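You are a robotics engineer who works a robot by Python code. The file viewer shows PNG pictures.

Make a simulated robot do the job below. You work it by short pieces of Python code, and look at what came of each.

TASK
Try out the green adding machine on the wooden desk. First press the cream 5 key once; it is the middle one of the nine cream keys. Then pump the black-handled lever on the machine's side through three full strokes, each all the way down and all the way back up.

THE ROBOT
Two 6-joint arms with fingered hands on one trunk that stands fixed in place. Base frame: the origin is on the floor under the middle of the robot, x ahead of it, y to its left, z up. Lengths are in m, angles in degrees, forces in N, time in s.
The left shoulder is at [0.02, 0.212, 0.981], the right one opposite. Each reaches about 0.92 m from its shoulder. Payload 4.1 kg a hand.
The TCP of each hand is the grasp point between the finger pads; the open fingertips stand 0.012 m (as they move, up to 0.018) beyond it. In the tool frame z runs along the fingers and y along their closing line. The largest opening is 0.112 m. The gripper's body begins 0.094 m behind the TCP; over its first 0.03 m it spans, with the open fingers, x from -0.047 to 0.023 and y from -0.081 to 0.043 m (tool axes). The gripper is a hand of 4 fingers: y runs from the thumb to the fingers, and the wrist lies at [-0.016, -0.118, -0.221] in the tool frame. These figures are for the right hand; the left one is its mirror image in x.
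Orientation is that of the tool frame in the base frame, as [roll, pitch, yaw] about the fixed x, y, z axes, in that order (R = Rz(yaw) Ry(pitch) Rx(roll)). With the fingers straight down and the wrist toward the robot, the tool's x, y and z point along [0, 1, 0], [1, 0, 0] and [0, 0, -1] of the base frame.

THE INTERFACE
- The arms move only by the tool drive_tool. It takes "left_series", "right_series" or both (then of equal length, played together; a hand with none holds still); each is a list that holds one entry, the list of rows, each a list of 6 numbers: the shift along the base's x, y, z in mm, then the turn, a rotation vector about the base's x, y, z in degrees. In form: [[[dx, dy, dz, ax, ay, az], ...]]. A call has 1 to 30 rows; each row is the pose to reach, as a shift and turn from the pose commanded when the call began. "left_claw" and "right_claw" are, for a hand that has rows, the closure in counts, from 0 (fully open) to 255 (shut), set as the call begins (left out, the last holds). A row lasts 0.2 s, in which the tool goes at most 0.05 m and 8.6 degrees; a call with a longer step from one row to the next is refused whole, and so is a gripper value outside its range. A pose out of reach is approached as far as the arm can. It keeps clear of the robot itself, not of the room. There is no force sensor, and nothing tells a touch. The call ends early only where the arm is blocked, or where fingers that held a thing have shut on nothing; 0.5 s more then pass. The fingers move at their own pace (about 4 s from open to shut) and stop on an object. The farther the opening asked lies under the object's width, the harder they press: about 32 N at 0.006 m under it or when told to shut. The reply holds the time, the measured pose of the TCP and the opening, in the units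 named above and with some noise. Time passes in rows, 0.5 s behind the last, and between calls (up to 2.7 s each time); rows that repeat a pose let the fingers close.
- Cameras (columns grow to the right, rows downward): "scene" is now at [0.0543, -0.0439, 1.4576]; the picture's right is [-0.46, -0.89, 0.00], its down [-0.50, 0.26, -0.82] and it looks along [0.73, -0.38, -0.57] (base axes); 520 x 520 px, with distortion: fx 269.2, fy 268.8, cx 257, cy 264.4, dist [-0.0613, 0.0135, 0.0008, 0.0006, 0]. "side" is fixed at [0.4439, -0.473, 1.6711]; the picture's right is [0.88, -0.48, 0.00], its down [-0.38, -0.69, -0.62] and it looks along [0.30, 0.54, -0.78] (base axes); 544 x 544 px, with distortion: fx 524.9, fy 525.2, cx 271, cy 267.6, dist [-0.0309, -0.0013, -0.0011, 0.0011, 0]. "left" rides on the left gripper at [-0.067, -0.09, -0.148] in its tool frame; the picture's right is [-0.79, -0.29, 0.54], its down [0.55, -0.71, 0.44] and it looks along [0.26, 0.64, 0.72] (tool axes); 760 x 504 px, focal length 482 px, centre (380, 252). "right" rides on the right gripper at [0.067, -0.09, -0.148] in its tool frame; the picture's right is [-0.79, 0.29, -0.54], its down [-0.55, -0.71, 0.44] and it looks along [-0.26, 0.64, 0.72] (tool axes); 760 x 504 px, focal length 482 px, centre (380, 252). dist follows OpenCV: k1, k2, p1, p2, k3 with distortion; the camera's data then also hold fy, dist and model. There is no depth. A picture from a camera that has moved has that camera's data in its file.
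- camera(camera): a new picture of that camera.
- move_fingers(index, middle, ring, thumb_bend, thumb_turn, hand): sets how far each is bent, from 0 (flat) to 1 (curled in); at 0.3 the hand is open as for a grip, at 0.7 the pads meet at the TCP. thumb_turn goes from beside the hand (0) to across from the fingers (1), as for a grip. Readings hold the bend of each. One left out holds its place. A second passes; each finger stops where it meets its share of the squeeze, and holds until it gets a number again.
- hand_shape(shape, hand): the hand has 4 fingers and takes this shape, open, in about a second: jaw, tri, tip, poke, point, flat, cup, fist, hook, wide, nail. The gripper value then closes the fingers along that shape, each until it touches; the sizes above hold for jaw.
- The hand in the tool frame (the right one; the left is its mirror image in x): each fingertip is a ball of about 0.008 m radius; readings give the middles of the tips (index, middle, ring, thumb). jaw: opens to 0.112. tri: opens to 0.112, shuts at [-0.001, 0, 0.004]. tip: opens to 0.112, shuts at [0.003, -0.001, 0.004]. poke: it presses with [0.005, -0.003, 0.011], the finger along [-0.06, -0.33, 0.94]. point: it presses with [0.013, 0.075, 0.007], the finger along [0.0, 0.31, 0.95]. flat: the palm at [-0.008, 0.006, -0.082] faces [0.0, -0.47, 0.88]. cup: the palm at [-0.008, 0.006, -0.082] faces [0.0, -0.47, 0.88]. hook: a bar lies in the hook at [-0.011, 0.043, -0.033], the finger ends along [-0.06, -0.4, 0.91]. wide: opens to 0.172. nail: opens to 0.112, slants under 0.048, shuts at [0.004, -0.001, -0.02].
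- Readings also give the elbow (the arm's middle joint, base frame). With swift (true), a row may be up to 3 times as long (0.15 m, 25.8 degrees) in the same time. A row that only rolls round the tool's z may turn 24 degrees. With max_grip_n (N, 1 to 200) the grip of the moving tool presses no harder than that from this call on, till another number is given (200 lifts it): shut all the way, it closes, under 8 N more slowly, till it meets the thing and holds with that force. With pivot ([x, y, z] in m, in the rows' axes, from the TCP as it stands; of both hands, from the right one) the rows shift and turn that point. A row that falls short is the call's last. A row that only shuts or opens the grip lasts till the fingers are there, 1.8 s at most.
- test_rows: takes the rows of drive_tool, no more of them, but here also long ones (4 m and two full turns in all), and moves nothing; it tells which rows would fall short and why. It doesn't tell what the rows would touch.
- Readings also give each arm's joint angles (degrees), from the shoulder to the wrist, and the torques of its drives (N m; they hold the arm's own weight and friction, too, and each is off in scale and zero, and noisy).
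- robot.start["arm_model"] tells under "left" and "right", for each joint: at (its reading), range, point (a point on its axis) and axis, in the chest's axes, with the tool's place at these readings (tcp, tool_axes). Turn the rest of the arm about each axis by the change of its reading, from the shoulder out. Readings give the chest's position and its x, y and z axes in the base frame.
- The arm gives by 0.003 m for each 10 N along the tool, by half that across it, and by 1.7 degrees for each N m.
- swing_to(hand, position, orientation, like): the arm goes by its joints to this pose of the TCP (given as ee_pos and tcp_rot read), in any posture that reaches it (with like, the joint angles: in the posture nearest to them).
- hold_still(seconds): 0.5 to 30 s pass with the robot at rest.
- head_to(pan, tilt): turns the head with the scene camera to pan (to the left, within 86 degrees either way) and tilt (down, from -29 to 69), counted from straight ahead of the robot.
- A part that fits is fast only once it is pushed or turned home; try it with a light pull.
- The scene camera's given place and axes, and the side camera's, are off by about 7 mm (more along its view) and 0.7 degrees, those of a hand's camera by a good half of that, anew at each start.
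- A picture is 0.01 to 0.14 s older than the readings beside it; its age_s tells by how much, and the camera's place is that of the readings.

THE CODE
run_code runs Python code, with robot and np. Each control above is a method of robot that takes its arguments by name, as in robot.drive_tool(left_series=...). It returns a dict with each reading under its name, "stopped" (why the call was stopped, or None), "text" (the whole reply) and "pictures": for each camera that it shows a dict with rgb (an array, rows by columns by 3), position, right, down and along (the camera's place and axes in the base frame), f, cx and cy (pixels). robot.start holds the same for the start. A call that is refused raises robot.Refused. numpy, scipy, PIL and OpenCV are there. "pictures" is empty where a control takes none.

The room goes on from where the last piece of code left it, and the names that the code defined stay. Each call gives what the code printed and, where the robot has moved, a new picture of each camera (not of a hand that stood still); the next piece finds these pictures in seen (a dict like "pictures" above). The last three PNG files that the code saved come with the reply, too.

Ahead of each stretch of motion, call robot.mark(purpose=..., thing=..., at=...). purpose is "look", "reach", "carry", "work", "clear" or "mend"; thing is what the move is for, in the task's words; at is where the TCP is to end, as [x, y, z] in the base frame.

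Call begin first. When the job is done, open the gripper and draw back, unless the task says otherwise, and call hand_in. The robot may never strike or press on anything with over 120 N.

Request:
begin()

```text
The code runs in /workdir/runs/start0.
time_s: 0.0
left_ee_pos: [0.4468, 0.1205, 1.1624]
left_tcp_rot: [-180.0, 0.0, 76.8]
left_grip_width: 0.1116
left_shape: jaw
left_bend: [0.3, 0.3, 0.3, 0.3, 0.97]
left_fingertips: [[-0.0117, 0.0622, 0.0047], [0.0104, 0.0647, 0.0039], [0.0348, 0.0638, 0.0002], [-0.0005, -0.0639, 0.0021]]
left_joint angles: [-38.1, 5.5, 0.0, 99.8, -35.2, 55.3, 33.8]
left_joint torques: [-4.52, -4.7, 0.45, -10.61, -1.35, -0.49, 0.05]
left_elbow: [0.077, 0.2952, 1.3416]
right_ee_pos: [0.5147, -0.3162, 1.1218]
right_tcp_rot: [-179.9, 0.0, 76.7]
right_grip_width: 0.1116
right_shape: jaw
right_bend: [0.3, 0.3, 0.3, 0.3, 0.97]
right_fingertips: [[0.0123, 0.0624, 0.0037], [-0.0113, 0.064, 0.0039], [-0.0339, 0.064, -0.0001], [-0.0002, -0.0639, 0.0016]]
right_joint angles: [-12.6, 7.3, 0.0, 96.7, -42.7, 50.2, 39.8]
right_joint torques: [-3.26, -9.06, 0.49, -6.08, -1.32, -0.91, 0.03]
right_elbow: [0.1008, -0.3208, 1.3286]
chest position: [-0.0015, 0.0005, 0.9798]
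chest axes: [[1.0, 0.0, 0.0], [0.0, 1.0, 0.0], [0.0, 0.0, 1.0]]
head pan, tilt: [-27.5, 34.5]
at 0 s; pictures: scene, right, left, side
```

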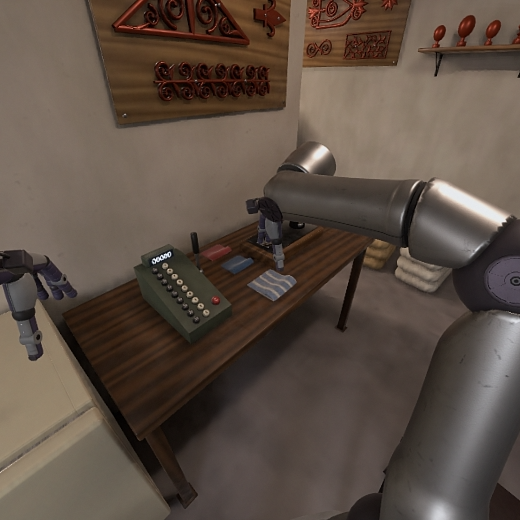

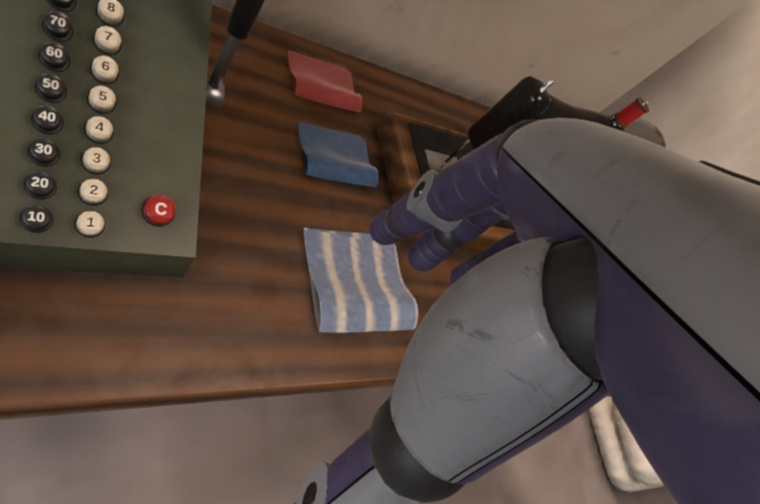

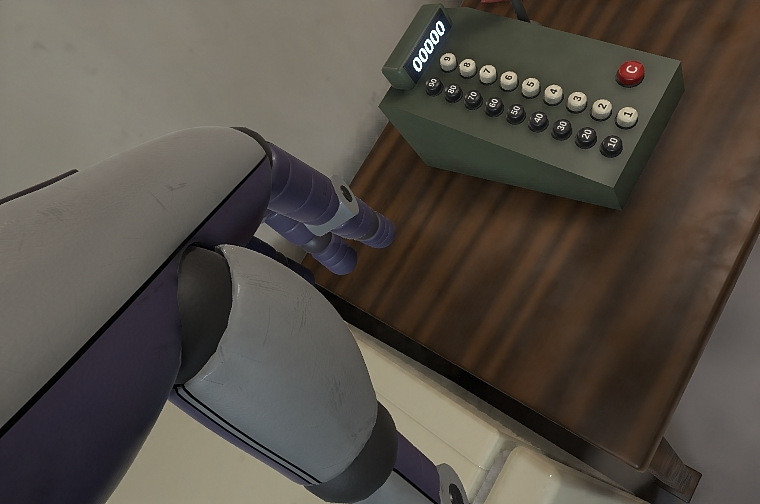

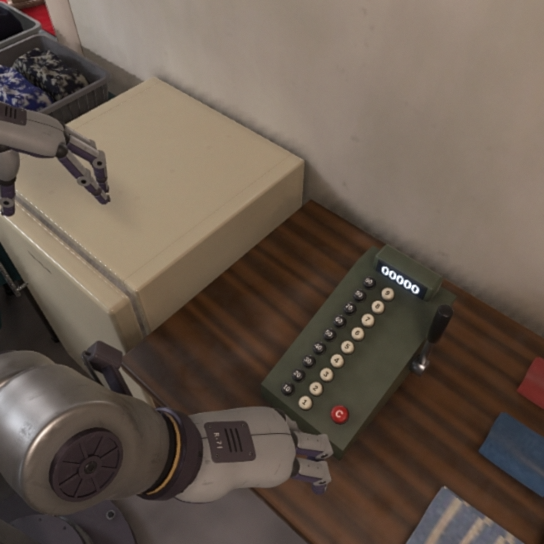

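```python
from PIL import Image
import cv2, pickle
S=robot.start
print(S.keys())
P0=S['pictures']
for k,p in P0.items():
    print(k,{a:(b if a!='rgb' else b.shape) for a,b in p.items()})
    Image.fromarray(p['rgb']).save(f'start_{k}.png')
print(S['arm_model'])
def crop(p,box,s,name):
    im=Image.fromarray(p['rgb']).crop(box); im=im.resize((im.width*s,im.height*s),Image.BICUBIC); im.save(name)
crop(P0['side'],(250,230,480,470),4,'c1.png')
crop(P0['scene'],(120,220,250,350),7,'c2.png')
crop(P0['right'],(0,0,300,290),3,'c3.png')
```

```text
dict_keys(['stopped', 'text', 'time_s', 'left_ee_pos', 'left_tcp_rot', 'left_grip_width', 'left_shape', 'left_bend', 'left_fingertips', 'left_joint angles', 'left_joint torques', 'left_elbow', 'right_ee_pos', 'right_tcp_rot', 'right_grip_width', 'right_shape', 'right_bend', 'right_fingertips', 'right_joint angles', 'right_joint torques', 'right_elbow', 'chest position', 'chest axes', 'head pan, tilt', 'pictures', 'arm_model'])
scene {'position': array([ 0.0543, -0.0439,  1.4576]), 'right': array([-0.4619, -0.887 ,  0.    ]), 'down': array([-0.5025,  0.2617, -0.824 ]), 'along': array([ 0.7309, -0.3806, -0.5665]), 'f': 269.2, 'cx': 257.0, 'cy': 264.4, 'fy': 268.8, 'dist': array([-0.0613,  0.0135,  0.0008,  0.0006,  0.    ]), 'model': 'radial', 'age_s': 0.088, 'rgb': (520, 520, 3)}
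right {'position': array([ 0.4437, -0.2298,  1.2707]), 'right': array([ 0.0954, -0.8378,  0.5377]), 'down': array([-0.8188, -0.3732, -0.4362]), 'along': array([ 0.566 , -0.3986, -0.7216]), 'f': 482.3, 'cx': 380.0, 'cy': 252.0, 'age_s': 0.096, 'rgb': (504, 760, 3)}
left {'position': array([0.3451, 0.0764, 1.3111]), 'right': array([-0.4606, -0.7044, -0.54  ]), 'down': array([-0.5639,  0.7021, -0.4349]), 'along': array([ 0.6855,  0.1042, -0.7205]), 'f': 482.3, 'cx': 380.0, 'cy': 252.0, 'age_s': 0.106, 'rgb': (504, 760, 3)}
side {'position': array([ 0.4439, -0.473 ,  1.6711]), 'right': array([ 0.8762, -0.4819,  0.    ]), 'down': array([-0.3778, -0.687 , -0.6207]), 'along': array([ 0.2991,  0.5439, -0.784 ]), 'f': 524.9, 'cx': 271.0, 'cy': 267.6, 'fy': 525.2, 'dist': array([-0.0309, -0.0013, -0.0011,  0.0011,  0.    ]), 'model': 'radial', 'age_s': 0.098, 'rgb': (544, 544, 3)}
{'left': {'at': [-38.08, 5.5, 0.0, 99.78, -35.23, 55.29, 33.78], 'range': [[-129.0, 129.0], [-84.0, 118.0], [0.0, 0.0], [2.0, 147.0], [-164.0, 164.0], [-115.0, 115.0], [-172.0, 172.0]], 'point': [[0.02, 0.1566, -0.1514], [0.02, 0.2119, 0.0], [0.0284, 0.2438, 0.1067], [0.0765, 0.2962, 0.36], [0.1523, 0.2443, 0.391], [0.3363, 0.1646, 0.4036], [0.3773, 0.1549, 0.3477]], 'axis': [[0.0, 0.3429, 0.9394], [0.6168, 0.7394, -0.2699], [0.0, 0.0, 0.0], [0.6168, 0.7394, -0.2699], [-0.7594, 0.6492, 0.0435], [0.6235, 0.7068, 0.3343], [-0.5855, 0.1387, 0.7987]], 'slides': [False, False, False, False, False, False, False], 'tcp': [0.4475, 0.1213, 0.1822], 'tool_axes': [[0.2301, 0.9732, -0.0002], [0.9732, -0.2301, -0.0002], [-0.0002, -0.0002, -1.0]]}, 'right': {'at': [-12.61, 7.32, 0.0, 96.73, -42.75, 50.22, 39.78], 'range': [[-129.0, 129.0], [-84.0, 118.0], [0.0, 0.0], [2.0, 147.0], [-164.0, 164.0], [-115.0, 115.0], [-172.0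, 172.0]], 'point': [[0.02, -0.1566, -0.1514], [0.02, -0.2119, 0.0], [0.0339, -0.247, 0.1051], [0.1015, -0.3198, 0.3487], [0.1951, -0.3047, 0.3685], [0.396, -0.305, 0.3629], [0.437, -0.3147, 0.307]], 'axis': [[0.0, 0.3429, -0.9394], [-0.2183, 0.9167, 0.3346], [0.0, 0.0, 0.0], [-0.2183, 0.9167, 0.3346], [0.9467, 0.2821, -0.1554], [-0.3211, 0.8652, -0.3851], [0.586, -0.138, -0.7985]], 'slides': [False, False, False, False, False, False, False], 'tcp': [0.5149, -0.316, 0.1416], 'tool_axes': [[0.2293, 0.9734, 0.0001], [0.9734, -0.2293, 0.0002], [0.0002, 0.0, -1.0]]}}
at 0 s; pictures: c1.png, c2.png, c3.png
```

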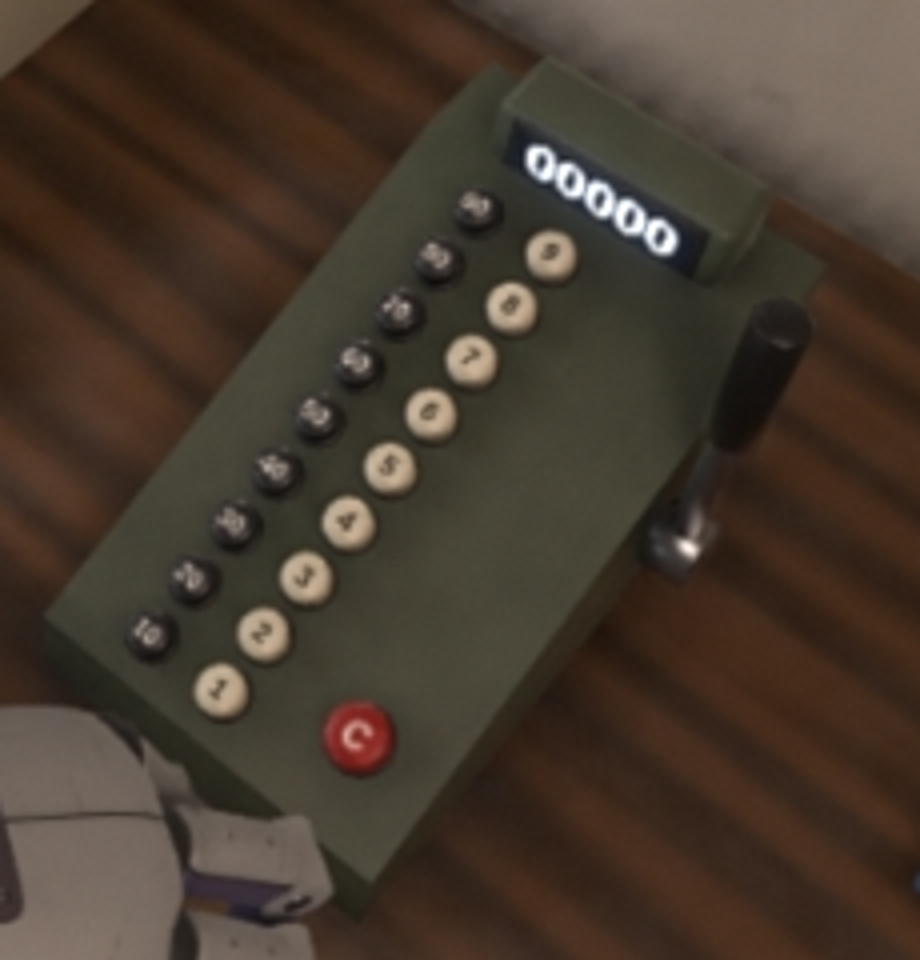

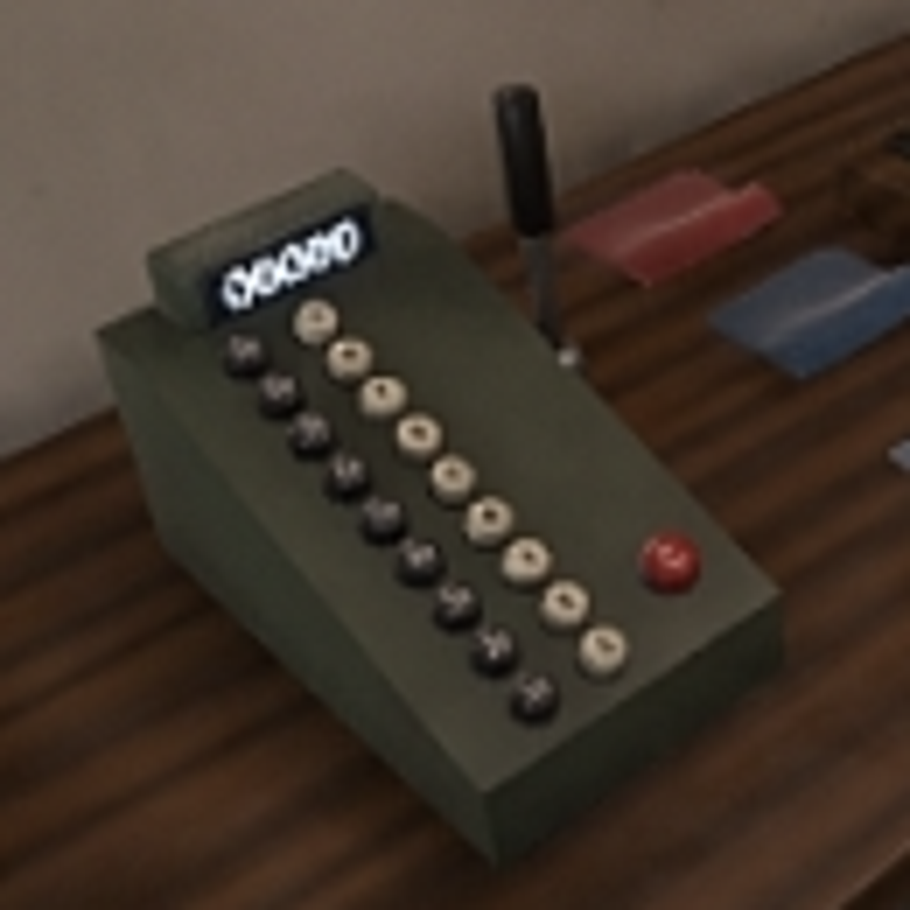

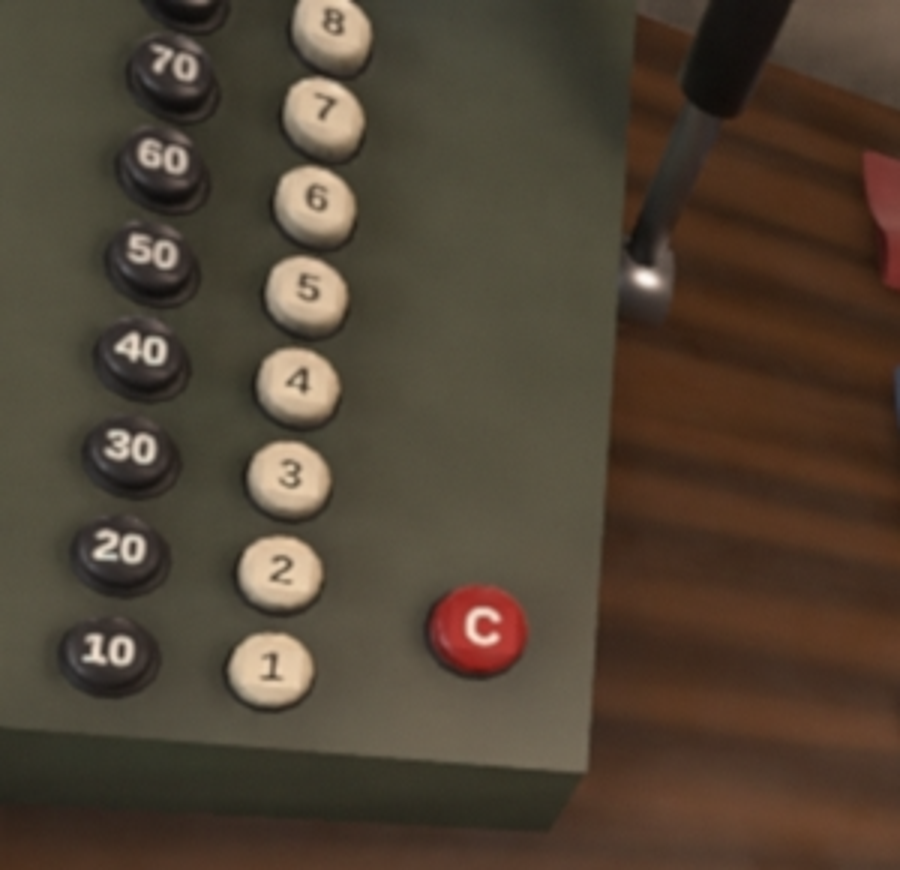

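```python
crop(P0['left'],(370,0,700,220),3,'c1.png')
crop(P0['side'],(390,280,470,390),9,'c2.png')
crop(P0['right'],(180,0,290,130),7,'c3.png')
```

```text
at 0 s; pictures: c1.png, c2.png, c3.png
```

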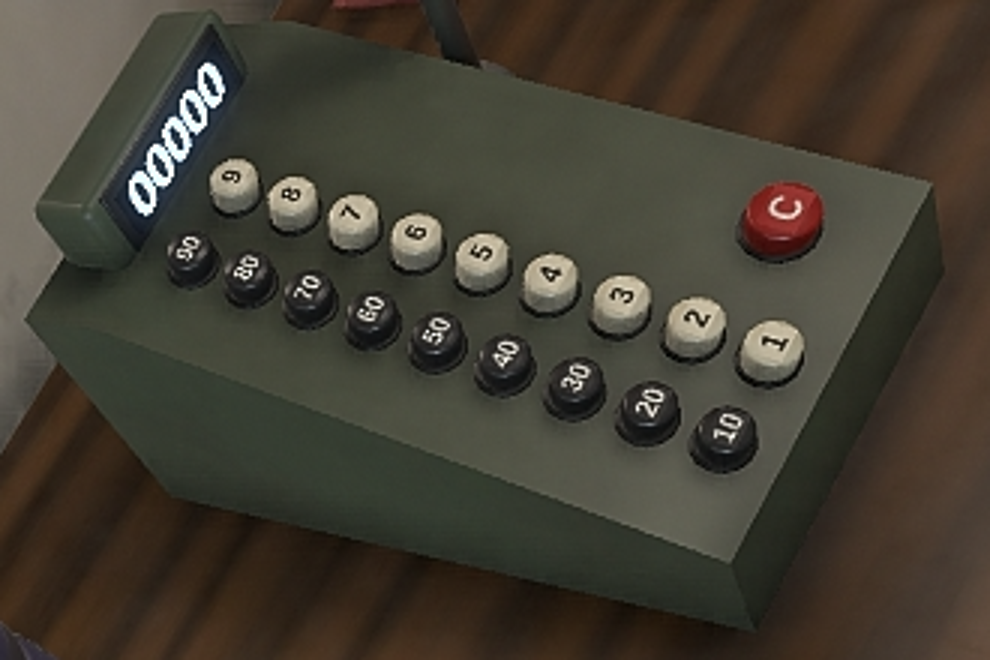

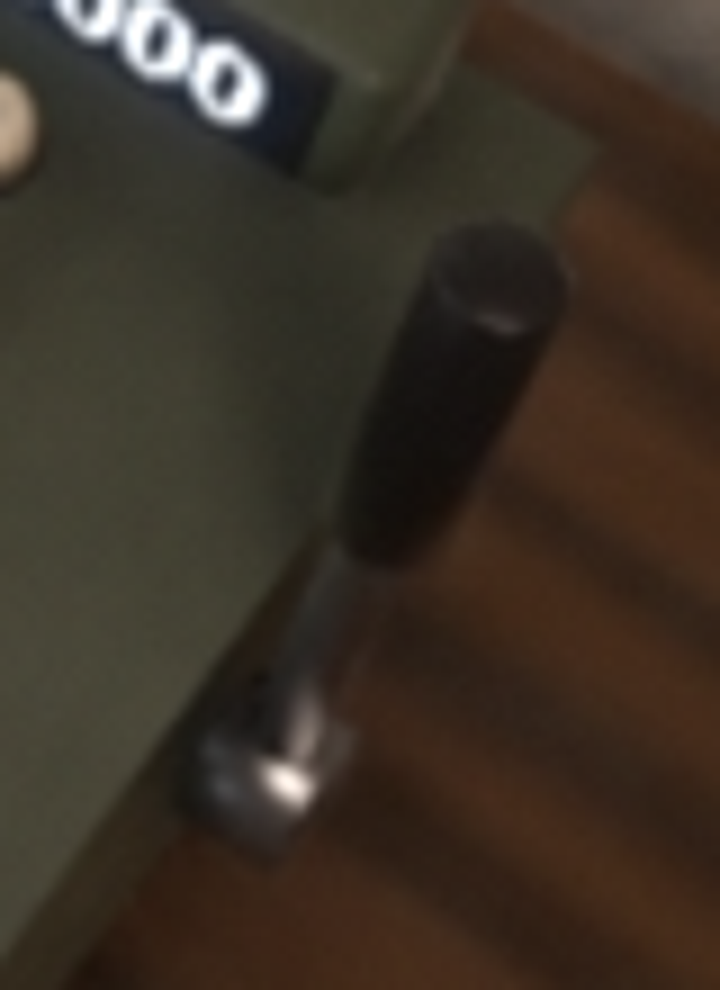

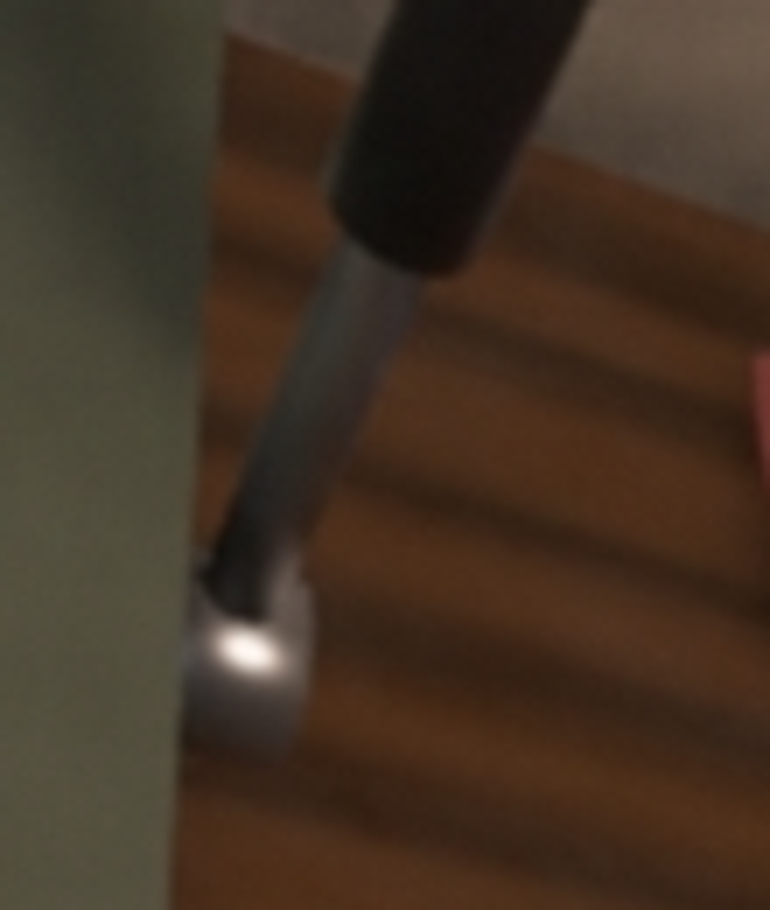

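```python
from scipy.spatial.transform import Rotation as Rot
from scipy.optimize import least_squares
np.set_printoptions(precision=4,suppress=True,linewidth=160)
def camR(p):
    M=np.array([p['right'],p['down'],p['along']]).T
    u,s,v=np.linalg.svd(M); return u@v
def proj(p,X,corr=None):
    X=np.atleast_2d(X); R=camR(p); c=np.array(p['position'])
    if corr is not None:
        c=c+R@corr[:3]; R=R@Rot.from_rotvec(corr[3:]).as_matrix()
    Y=(X-c)@R; x=Y[:,0]/Y[:,2]; y=Y[:,1]/Y[:,2]
    if 'dist' in p:
        k1,k2,p1,p2,k3=p['dist']; r2=x*x+y*y; d=1+k1*r2+k2*r2*r2+k3*r2**3
        x,y=x*d+2*p1*x*y+p2*(r2+2*x*x), y*d+p1*(r2+2*y*y)+2*p2*x*y
    return np.c_[p['f']*x+p['cx'],p.get('fy',p['f'])*y+p['cy']]
def ray(p,uv,corr=None):
    K=np.array([[p['f'],0,p['cx']],[0,p.get('fy',p['f']),p['cy']],[0,0,1]])
    xy=cv2.undistortPoints(np.array([[uv]],float),K,np.array(p.get('dist',np.zeros(5)),float))[0,0]
    R=camR(p); c=np.array(p['position'])
    if corr is not None:
        c=c+R@corr[:3]; R=R@Rot.from_rotvec(corr[3:]).as_matrix()
    d=R@np.r_[xy,1]; return c,d/np.linalg.norm(d)
def tri(rs):
    A=sum(np.eye(3)-np.outer(d,d) for c,d in rs); b=sum((np.eye(3)-np.outer(d,d))@c for c,d in rs)
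    return np.linalg.solve(A,b)
obs=[]
def add(cam,off,s,d):
    for k,v in d.items(): obs.append((cam,str(k),np.array(off)+np.array(v)/s))
add('side',(250,230),4,{1:(219,688),2:(262,632),3:(305,574),4:(347,520),5:(389,465),6:(430,410),7:(471,357),8:(511,305),9:(550,252),'C':(357,736),10:(147,632),20:(189,577),30:(232,521),40:(273,467),50:(315,413),60:(356,361),70:(396,309),80:(436,258),90:(475,207),'FRT':(371,885),'FLT':(45,617),'FRB':(358,920),'BLT':(492,65)})
add('scene',(120,220),7,{1:(604,645),2:(566,599),3:(528,556),4:(490,513),5:(454,472),6:(418,431),7:(382,391),8:(349,353),9:(315,316),'C':(672,557),10:(536,692),20:(496,645),30:(457,600),40:(419,556),50:(382,513),60:(346,471),70:(312,429),80:(278,389),90:(244,350),'FRT':(781,594),'FLT':(486,793),'FLB':(497,868),'FRB':(783,660),'BLT':(97,330),'Ltop':(517,92),'Lbot':(533,230)})
add('right',(0,0),3,{1:(271,667),2:(281,570),3:(290,475),4:(299,381),5:(308,289),6:(316,198),7:(325,109),8:(333,22),'C':(482,627),10:(108,651),20:(119,549),30:(130,449),40:(141,350),50:(152,254),60:(163,158),70:(174,67),'FRT':(586,771),'FRB':(550,830)})
add('left',(370,0),3,{1:(774,342),2:(697,318),3:(623,295),4:(551,273),5:(483,252),6:(416,232),7:(352,213),8:(291,194),9:(232,176),'C':(785,207),10:(728,428),20:(650,402),30:(576,378),40:(505,354),50:(436,331),60:(370,309),70:(308,288),80:(246,267),90:(188,248),'FRT':(932,184),'FLT':(733,562),'FLB':(755,630),'FRB':(944,270),'BLT':(25,320)})
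add('side',(390,280),9,{'Ltop':(500,277),'Lbot':(392,525),'hub':(272,770)})
add('right',(180,0),7,{'Lbot':(400,218),'hub':(245,660)})
PICS=dict(P0); CAMOF={k:k for k in P0}
cams=['scene','side','left','right']
def bundle():
    names=sorted({o[1] for o in obs if sum(q[1]==o[1] for q in obs)>1})
    X0=np.array([tri([ray(PICS[c],uv) for c,n,uv in obs if n==nm]) for nm in names])
    def res(v):
        C={c:v[6*i:6*i+6] for i,c in enumerate(cams)}; X=v[24:].reshape(-1,3); r=[]
        for c,n,uv in obs:
            if n in names:
                w=0.35 if (n.isdigit() or n=='C') else 0.8
                r+=list((proj(PICS[c],X[names.index(n)],C[CAMOF[c]])[0]-uv)/w)
        for c in cams:
            k=1 if c in('scene','side') else 0.55
            r+=list(C[c][:3]/(np.array([.004,.004,.007])*k))+list(C[c][3:]/(np.radians(0.45)*k))
        return np.array(r)
    s=least_squares(res,np.r_[np.zeros(24),X0.ravel()],x_scale=0.01)
    C={c:s.x[6*i:6*i+6] for i,c in enumerate(cams)}; X=dict(zip(names,s.x[24:].reshape(-1,3)))
    cov=np.linalg.inv(s.jac.T@s.jac); sd=np.sqrt(np.diag(cov))[24:].reshape(-1,3)
    print('rms',np.sqrt(np.mean(s.fun**2)))
    for c in cams: print(c,C[c][:3]*1000,np.degrees(C[c][3:]))
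    return C,X,dict(zip(names,sd))
C,X,SD=bundle()
for n in X: print(n,X[n],SD[n])
```

```text
rms 0.4201510599621301
scene [-2.4995  2.5784 -5.109 ] [-0.451  -0.3441  0.0328]
side [1.8635 0.7974 8.7828] [0.0498 0.5293 0.3303]
left [-1.1157 -0.8131 -0.9374] [ 0.1603 -0.0688  0.0334]
right [ 0.9848  1.3047 -0.2107] [ 0.0591 -0.0274 -0.3192]
1 [ 0.6817 -0.1763  0.8334] [0.0039 0.0023 0.0056]
10 [ 0.6685 -0.1391  0.8329] [0.0038 0.0022 0.0055]
2 [ 0.708  -0.1673  0.8434] [0.0041 0.0023 0.0055]
20 [ 0.6948 -0.1298  0.8429] [0.004  0.0022 0.0055]
3 [ 0.7343 -0.1581  0.8535] [0.0044 0.0022 0.0054]
30 [ 0.7214 -0.1204  0.8524] [0.0042 0.0022 0.0054]
4 [ 0.7609 -0.1489  0.8633] [0.0046 0.0022 0.0054]
40 [ 0.7477 -0.1112  0.8627] [0.0045 0.0022 0.0054]
5 [ 0.7873 -0.1397  0.8732] [0.0048 0.0022 0.0053]
50 [ 0.7745 -0.1019  0.8723] [0.0047 0.0022 0.0053]
6 [ 0.814  -0.1302  0.8831] [0.0051 0.0022 0.0053]
60 [ 0.8013 -0.0926  0.8823] [0.0049 0.0022 0.0053]
7 [ 0.841  -0.1209  0.8927] [0.0053 0.0022 0.0052]
70 [ 0.8275 -0.0837  0.8921] [0.0052 0.0022 0.0052]
8 [ 0.8672 -0.1117  0.9027] [0.0056 0.0023 0.0052]
80 [ 0.854  -0.0743  0.9024] [0.0055 0.0023 0.0052]
9 [ 0.8935 -0.1023  0.9128] [0.0058 0.0023 0.0052]
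90 [ 0.8803 -0.0649  0.9122] [0.0057 0.0023 0.0052]
BLT [0.9402 0.0025 0.9071] [0.0068 0.0027 0.0057]
C [ 0.7187 -0.2238  0.8397] [0.0043 0.0025 0.0056]
FLB [ 0.6356 -0.1017  0.7669] [0.0057 0.0033 0.0099]
FLT [ 0.6375 -0.1038  0.8134] [0.0038 0.0023 0.0061]
FRB [ 0.6976 -0.2709  0.7634] [0.0044 0.0029 0.0067]
FRT [ 0.6982 -0.2714  0.8117] [0.0042 0.0028 0.0061]
Lbot [ 0.8926 -0.2198  0.9333] [0.006  0.0026 0.0052]
Ltop [ 0.8895 -0.2204  1.0136] [0.0062 0.0029 0.0055]
hub [ 0.8866 -0.224   0.8473] [0.0064 0.0028 0.0065]
at 0 s; pictures: none, as the robot has not moved
```

```python
def frame():
    global U,V,N,T,Z
    K=np.array([X[str(i)] for i in range(1,10)]); K2=np.array([X[str(i*10)] for i in range(1,10)])
    d=np.polyfit(np.arange(9),(K+K2)/2,1)[0]; T=d/np.linalg.norm(d); Z=np.array([0,0,1.])
    U=np.r_[T[:2],0]; U/=np.linalg.norm(U); V=np.cross(Z,U); N=np.cross(T,V)
    print('yaw',np.degrees(np.arctan2(U[1],U[0])),'slope',np.degrees(np.arcsin(T[2])),'pitch',np.linalg.norm(d))
frame()
def m(p): return np.array([p@U,p@V,p[2]])
for n in ['1','5','9','50','C','FLT','FRT','FRB','BLT','hub','Lbot','Ltop']: print(n,m(X[n]))
def onz(cam,uv,z):
    c,d=ray(PICS[cam],uv,C[CAMOF[cam]]); return c+d*(z-c[2])/d[2]
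for cam,uv in [('right',(0,412)),('right',(390,380)),('scene',(140,435)),('scene',(365,245)),('side',(312,200)),('side',(543,340)),('right',(305,229)),('right',(320,332)),('right',(300,124)),('right',(307,175))]:
    print(cam,uv,m(onz(cam,uv,0.763)))
def Rof(r,h='right'): return Rot.from_euler('xyz',r[h+'_tcp_rot'],degrees=True).as_matrix()
cmdp=np.array(S['right_ee_pos']); cmdR=Rof(S)
def rows_of(poses):
    return [[[*map(float,(p-cmdp)*1000),*map(float,Rot.from_matrix(R@cmdR.T).as_rotvec(degrees=True))] for p,R in poses]]
def Rkey(extra):
    a=np.radians(extra); z=-N*np.cos(a)+T*np.sin(a); return np.c_[V,np.cross(z,V),z]
def Rlev(pitch):
    a=np.radians(pitch); z=U*np.cos(a)-Z*np.sin(a); y=-V; return np.c_[np.cross(y,z),y,z]
poke=np.array([0.005,-0.003,0.011])
Rk=Rkey(8)
print(robot.test_rows(right_series=rows_of([(X['5']+0.05*N-Rk@poke,Rk),(X['5']-0.008*N-Rk@poke,Rk)]))['text'])
hub=X['hub']
for pit in (15,25,32,40):
    ps=[(X['5']+0.05*N-Rk@poke,Rk),(hub+0.14*Z-0.06*Rlev(pit)[:,2],Rlev(pit))]+[(hub+0.14*(Z*np.cos(a)-U*np.sin(a)),Rlev(pit)) for a in np.radians([0,20,40,60,80])]
    print(pit,robot.test_rows(right_series=rows_of(ps))['text'])
```

```text
yaw 19.261111058085646 slope 19.43695372326069 pitch 0.0297780922279135
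1 [ 0.5854 -0.3913  0.8334]
5 [ 0.6972 -0.3916  0.8732]
9 [ 0.8098 -0.3913  0.9128]
50 [ 0.6975 -0.3517  0.8723]
C [ 0.6047 -0.4483  0.8397]
FLT [ 0.5676 -0.3083  0.8134]
FRT [ 0.5696 -0.4865  0.8117]
FRB [ 0.5692 -0.4858  0.7634]
BLT [ 0.8884 -0.3078  0.9071]
hub [ 0.7631 -0.504   0.8473]
Lbot [ 0.7701 -0.502   0.9333]
Ltop [ 0.767  -0.5015  1.0136]
right (0, 412) [ 0.4396 -0.342   0.763 ]
right (390, 380) [ 0.4414 -0.735   0.763 ]
scene (140, 435) [ 0.433  -0.0594  0.763 ]
scene (365, 245) [ 0.4407 -1.2724  0.763 ]
side (312, 200) [ 1.0307 -0.0576  0.763 ]
side (543, 340) [ 1.0269 -0.6493  0.763 ]
right (305, 229) [ 0.6489 -0.6427  0.763 ]
right (320, 332) [ 0.5055 -0.6443  0.763 ]
right (300, 124) [ 0.832  -0.6582  0.763 ]
right (307, 175) [ 0.7392 -0.6576  0.763 ]
right hand would fall short: row 1, 2 (row 1: joint 4 at its end (1 is at the shoulder); short by 0.101 m and 13.0 degrees; another posture of the arm reaches the last pose)
right fingertips at the last pose, as now bent (base frame): [[0.84, -0.114, 0.903], [0.848, -0.135, 0.903], [0.854, -0.157, 0.907], [0.737, -0.163, 0.846]]
15 right hand would fall short: row 1, 2, 3, 4, 5, 6, 7 (row 1: joint 4 at its end (1 is at the shoulder); short by 0.101 m and 13.0 degrees; another posture of the arm reaches the last pose)
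right fingertips at the last pose, as now bent (base frame): [[0.784, -0.327, 0.883], [0.779, -0.329, 0.86], [0.769, -0.333, 0.839], [0.737, -0.208, 0.871]]
25 right hand would fall short: row 1, 2, 3, 4, 5, 6, 7 (row 1: joint 4 at its end (1 is at the shoulder); short by 0.101 m and 13.0 degrees; another posture of the arm reaches the last pose)
right fingertips at the last pose, as now bent (base frame): [[0.785, -0.326, 0.881], [0.777, -0.33, 0.86], [0.764, -0.335, 0.841], [0.737, -0.208, 0.871]]
32 right hand would fall short: row 1, 2, 4, 5, 6, 7 (row 1: joint 4 at its end (1 is at the shoulder); short by 0.101 m and 13.0 degrees; another posture of the arm reaches the last pose)
right fingertips at the last pose, as now bent (base frame): [[0.786, -0.326, 0.88], [0.775, -0.331, 0.861], [0.761, -0.336, 0.843], [0.737, -0.208, 0.871]]
40 right hand would fall short: row 1, 2, 3, 5, 6, 7 (row 1: joint 4 at its end (1 is at the shoulder); short by 0.101 m and 13.0 degrees; another posture of the arm reaches the last pose)
right fingertips at the last pose, as now bent (base frame): [[0.787, -0.325, 0.879], [0.774, -0.331, 0.861], [0.757, -0.337, 0.846], [0.737, -0.208, 0.871]]
at 0 s; pictures: scene, side
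```

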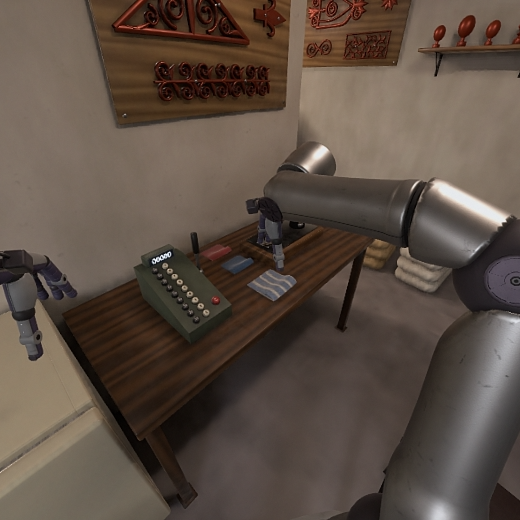

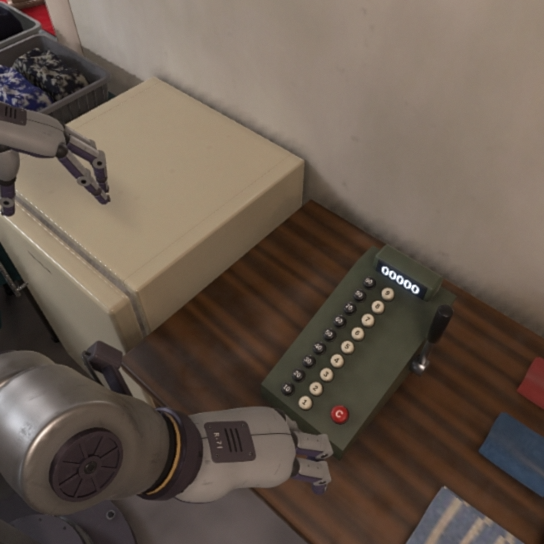

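```python
AM=S['arm_model']['right']; chest=np.array(S['chest position'])
qa=np.array(AM['at']); PT=np.array(AM['point']); AX=np.array(AM['axis']); RG=np.array(AM['range'])
idx=[0,1,3,4,5,6]
TA=np.array(AM['tool_axes']).T
def fk(q,full=False):
    R=np.eye(3); t=np.zeros(3); pts=[];axs=[]
    for i in range(7):
        pts.append(R@PT[i]+t+chest); axs.append(R@AX[i])
        if i==2: continue
        Ri=cv2.Rodrigues(AX[i]/np.linalg.norm(AX[i])*np.radians(q[i]-qa[i]))[0]
        t=t+R@(PT[i]-Ri@PT[i]); R=R@Ri
    p=R@np.array(AM['tcp'])+t+chest
    return (p,R@TA,np.array(pts),np.array(axs)) if full else (p,R@TA)
def jac(q):
    p,R,pts,axs=fk(q,True)
    return np.array([np.r_[np.cross(axs[i],p-pts[i]),axs[i]] for i in idx]).T
def ik(p,R,q0,n=80):
    q=np.array(q0,float)
    for k in range(n):
        pp,RR=fk(q); e=np.r_[p-pp,0.3*Rot.from_matrix(R@RR.T).as_rotvec()]
        if np.linalg.norm(e)<1e-5: break
        J=jac(q); J[3:]*=0.3
        dq=np.degrees(J.T@np.linalg.solve(J@J.T+1e-4*np.eye(6),e)); dq*=min(1,15/np.abs(dq).max())
        q[idx]+=dq; q=np.clip(q,RG[:,0],RG[:,1])
    return q,np.linalg.norm(e)
rng=np.random.default_rng(0)
def allik(p,R,n=25):
    out=[]
    for k in range(n):
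        q,e=ik(p,R,rng.uniform(RG[:,0],RG[:,1])*0.8)
        if e<3e-4 and not any(np.abs(q-o).max()<3 for o in out): out.append(q)
    return out
def show(name,p,R):
    print(name)
    for q in allik(p,R):
        J=jac(q); J[3:]*=0.3
        print('   ',np.round(q),'elbow',np.round(fk(q,True)[2][3],2),'smin',round(np.linalg.svd(J)[1][-1],3))
show('start',cmdp,cmdR)
for ex in (-15,-5,8,19):
    show(f'key {ex}',X['5']-Rkey(ex)@poke,Rkey(ex))
for pit in (25,35):
    for a in np.radians([0,70]):
        show(f'lev {pit} {np.degrees(a)}',hub+0.14*(Z*np.cos(a)-U*np.sin(a)),Rlev(pit))
```

```text
start
    [-13.   8.   0.  96. -42.  50.  39.] elbow [ 0.1  -0.32  1.33] smin 0.08
    [   3.    9.    0.   80.  152.  -54. -167.] elbow [ 0.11 -0.34  1.32] smin 0.105
key -15
    [-10.  72.   0.  22. -12.  48. -12.] elbow [ 0.38 -0.18  1.07] smin 0.01
key -5
    [ -8.  59.   0.  57. -15.  17.  -8.] elbow [ 0.35 -0.22  1.15] smin 0.032
key 8
    [ -5.  56.   0.  61.  42.   5. -66.] elbow [ 0.35 -0.25  1.16] smin 0.019
    [ -6.  55.   0.  75. -16.  -9.  -8.] elbow [ 0.34 -0.24  1.17] smin 0.027
key 19
    [ -4.  55.   0.  84. -18. -29.  -7.] elbow [ 0.34 -0.26  1.16] smin 0.072
    [   6.   56.    0.   68.  123.   21. -152.] elbow [ 0.34 -0.3   1.14] smin 0.032
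lev 25 0.0
    [ -4.  67.   0.  27. 107. -30. -48.] elbow [ 0.37 -0.23  1.09] smin 0.035
lev 25 70.0
    [ -3.  52.   0.  83.  46. -41.  24.] elbow [ 0.33 -0.26  1.18] smin 0.071
    [   8.   50.    0.   99. -157.   49. -137.] elbow [ 0.33 -0.32  1.16] smin 0.109
lev 35 0.0
    [ -7.  67.   0.  45. -90.  35. 151.] elbow [ 0.37 -0.21  1.1 ] smin 0.027
    [ -9.  84.   0.   5. -62.  44. 116.] elbow [ 0.39 -0.16  1.  ] smin 0.034
lev 35 70.0
    [ -3.  50.   0.  76.  68. -35.  -5.] elbow [ 0.33 -0.27  1.18] smin 0.056
    [   5.   48.    0.   97. -142.   42. -153.] elbow [ 0.32 -0.31  1.18] smin 0.088
at 0 s; pictures: none, as the robot has not moved
```

```python
Rk=Rkey(18)
robot.mark(purpose='reach',thing='cream 5 key',at=list(map(float,X['5']-Rk@poke)))
r=robot.hand_shape(shape='poke',hand='right')
print(r['text'])
tips=np.array(r['right_fingertips'])
print('height over the key plane',(tips-poke)@Rk.T@N-0.008)
ph=X['5']+0.04*N-Rk@poke
qh,e=ik(ph,Rk,[-4,55,0,84,-18,-29,-7]); print(qh,e)
q0=np.array(r['right_joint angles'])
for s in np.linspace(0,1,9):
    p,R=fk(q0+(qh-q0)*s); print(m(p),m(R[:,2]))
```

```text
time_s: 1.6
left_ee_pos: [0.4468, 0.1204, 1.1624]
left_tcp_rot: [-180.0, 0.0, 76.8]
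left_grip_width: 0.1116
left_shape: jaw
left_bend: [0.3, 0.3, 0.3, 0.3, 0.97]
left_fingertips: [[-0.0117, 0.0622, 0.0047], [0.0104, 0.0647, 0.0039], [0.0348, 0.0638, 0.0002], [-0.0005, -0.0639, 0.0021]]
left_joint angles: [-38.1, 5.5, 0.0, 99.8, -35.2, 55.3, 33.8]
left_joint torques: [-4.31, -4.57, 0.59, -10.82, -1.37, -0.49, 0.09]
left_elbow: [0.077, 0.2952, 1.3416]
right_ee_pos: [0.5146, -0.3162, 1.1219]
right_tcp_rot: [180.0, 0.0, 76.8]
right_grip_width: 0.0002
right_shape: poke
right_bend: [0.68, 0.88, 0.89, 1.0, 0.92]
right_fingertips: [[0.0057, 0.0052, 0.0055], [-0.0106, -0.0133, -0.0302], [-0.0266, -0.0172, -0.0355], [0.0129, 0.0006, -0.0401]]
right_joint angles: [-12.6, 7.3, 0.0, 96.8, -42.8, 50.2, 39.8]
right_joint torques: [-3.24, -9.31, 0.45, -6.14, -1.24, -0.78, 0.02]
right_elbow: [0.1008, -0.3208, 1.3286]
chest position: [-0.0015, 0.0005, 0.9798]
chest axes: [[1.0, 0.0, 0.0], [0.0, 1.0, 0.0], [0.0, 0.0, 1.0]]
head pan, tilt: [-27.5, 34.5]
height over the key plane [-0.0002  0.028   0.0318  0.0417]
[ -5.0144  49.1537   0.      86.5848 -17.1378 -25.3854  -7.5726] 2.3775900777356777e-07
[ 0.3804 -0.4673  1.1212] [-0.0003 -0.0006 -1.    ]
[ 0.4319 -0.4508  1.0969] [ 0.056   0.015  -0.9983]
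[ 0.4799 -0.4349  1.0723] [ 0.1218  0.0323 -0.992 ]
[ 0.5241 -0.4205  1.0477] [ 0.1958  0.0489 -0.9794]
[ 0.5645 -0.4086  1.023 ] [ 0.2762  0.0618 -0.9591]
[ 0.6006 -0.3998  0.9982] [ 0.3608  0.0671 -0.9302]
[ 0.6322 -0.3947  0.9732] [ 0.4466  0.0609 -0.8927]
[ 0.6587 -0.3936  0.9477] [ 0.5303  0.0395 -0.8469]
[ 0.6795 -0.3966  0.9215] [ 0.6079 -0.     -0.794 ]
at 2 s; pictures: scene, right, side
```

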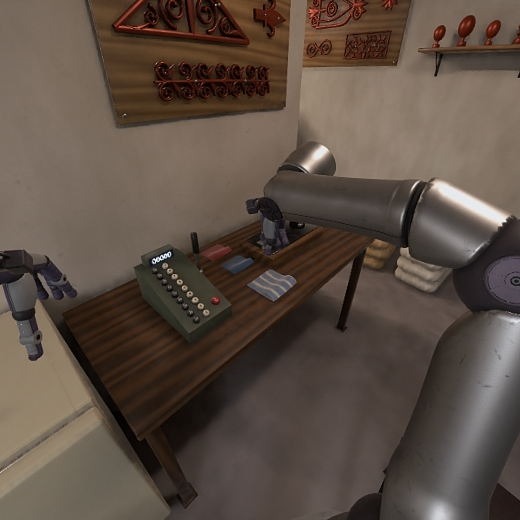

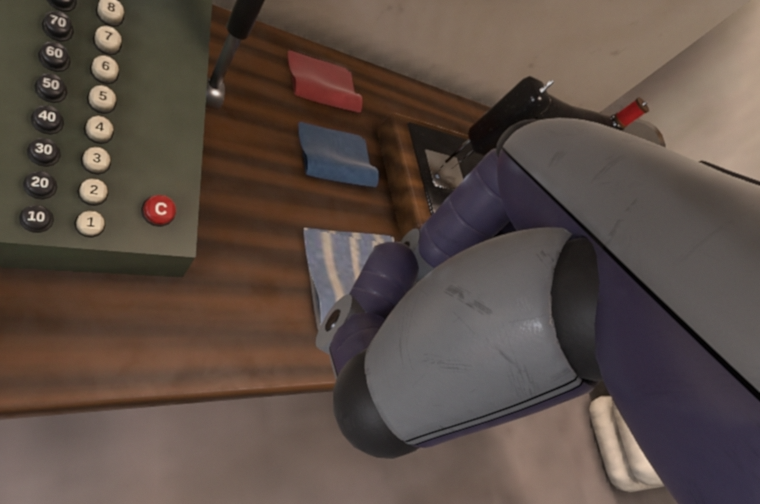

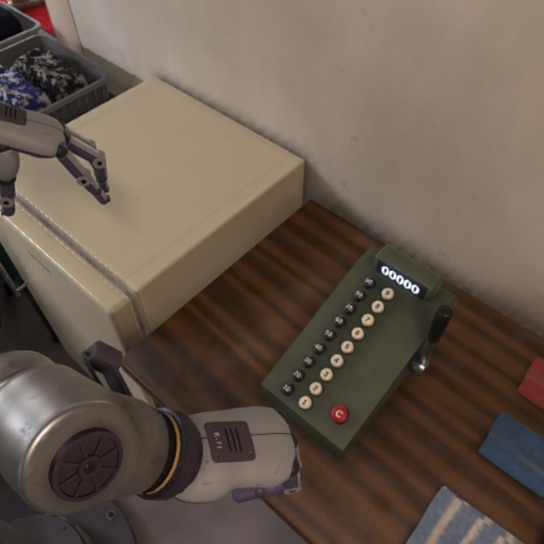

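```python
def eul(R): return list(map(float,Rot.from_matrix(R).as_euler('xyz',degrees=True)))
def brief(r):
    print('stopped',r['stopped'],'t',r['time_s'])
    for k in ['ee_pos','tcp_rot','grip_width','bend','fingertips','joint angles','joint torques']: print(' ',k,r['right_'+k])
    print('  lag uvz mm',m(np.array(r['right_ee_pos'])-cmdp)*1000,'rot',m(Rot.from_matrix(Rof(r)@cmdR.T).as_rotvec(degrees=True)))
r=robot.swing_to(hand='right',position=list(map(float,ph)),orientation=eul(Rk),like=list(map(float,qh)))
cmdp,cmdR=ph.copy(),Rk.copy()
brief(r); r_hover=r
```

```text
stopped None t 3.7
  ee_pos [0.7729, -0.1504, 0.9211]
  tcp_rot [142.5, 0.0, 109.4]
  grip_width 0.0002
  bend [0.71, 0.91, 0.94, 1.0, 1.0]
  fingertips [[0.0053, -0.0004, 0.0032], [-0.0104, -0.016, -0.0354], [-0.0261, -0.0212, -0.0447], [0.0072, -0.0044, -0.0455]]
  joint angles [-4.9, 49.0, 0.0, 87.1, -17.7, -25.7, -7.2]
  joint torques [-6.79, -20.33, 0.58, -5.27, -0.7, -1.52, 0.04]
  lag uvz mm [ 0.4853 -0.3485 -0.3877] rot [ 0.0001 -0.063   0.1389]
at 4 s; pictures: scene, right, side
```

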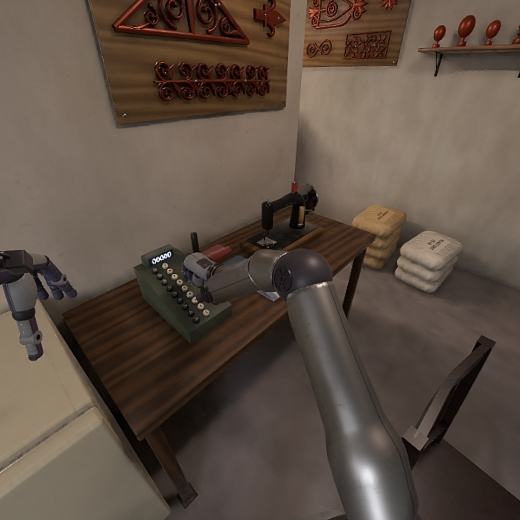

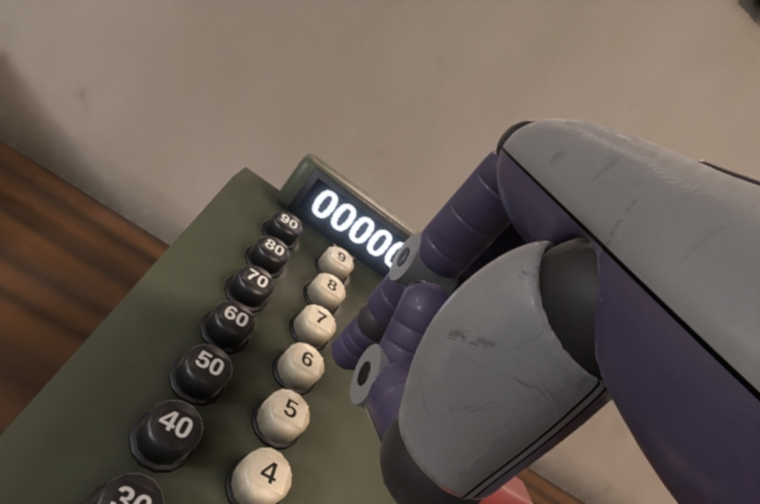

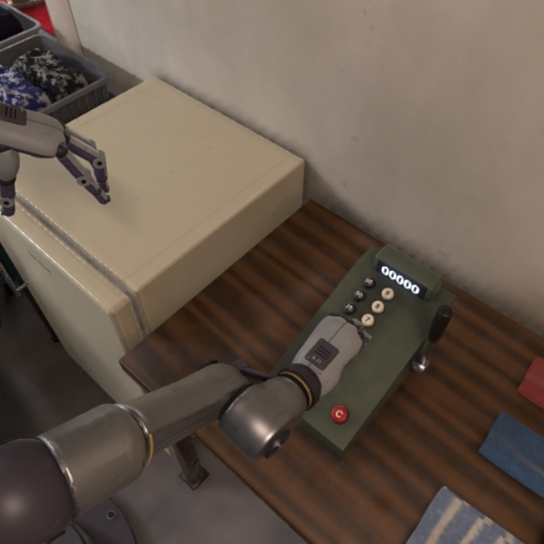

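```python
PICS['r1']=seen['right']; CAMOF['r1']='right'
crop(PICS['r1'],(130,150,400,504),3,'c1.png')
crop(PICS['r1'],(300,290,400,390),8,'c2.png')
for n in ['4','5','6','7','8','9','40','50','90','BLT']: print(n,(proj(PICS['r1'],X[n],C['right'])[0]-(130,150))*3)
tipc=np.array(r['right_ee_pos'])+Rof(r)@np.array(r['right_fingertips'][0])
print((proj(PICS['r1'],tipc,C['right'])[0]-(300,290))*8, 8*482*0.008/np.linalg.norm(tipc-PICS['r1']['position']))
```

```text
4 [431.5139 952.1837]
5 [493.3213 764.018 ]
6 [540.812  614.0273]
7 [579.2499 495.1474]
8 [611.6354 396.5772]
9 [638.0859 313.1537]
40 [146.5513 806.6002]
50 [246.7933 627.327 ]
90 [480.475  207.9298]
BLT [347.8626  49.9404]
[474.2474 436.033 ] 163.8554535889633
at 4 s; pictures: c1.png, c2.png
```

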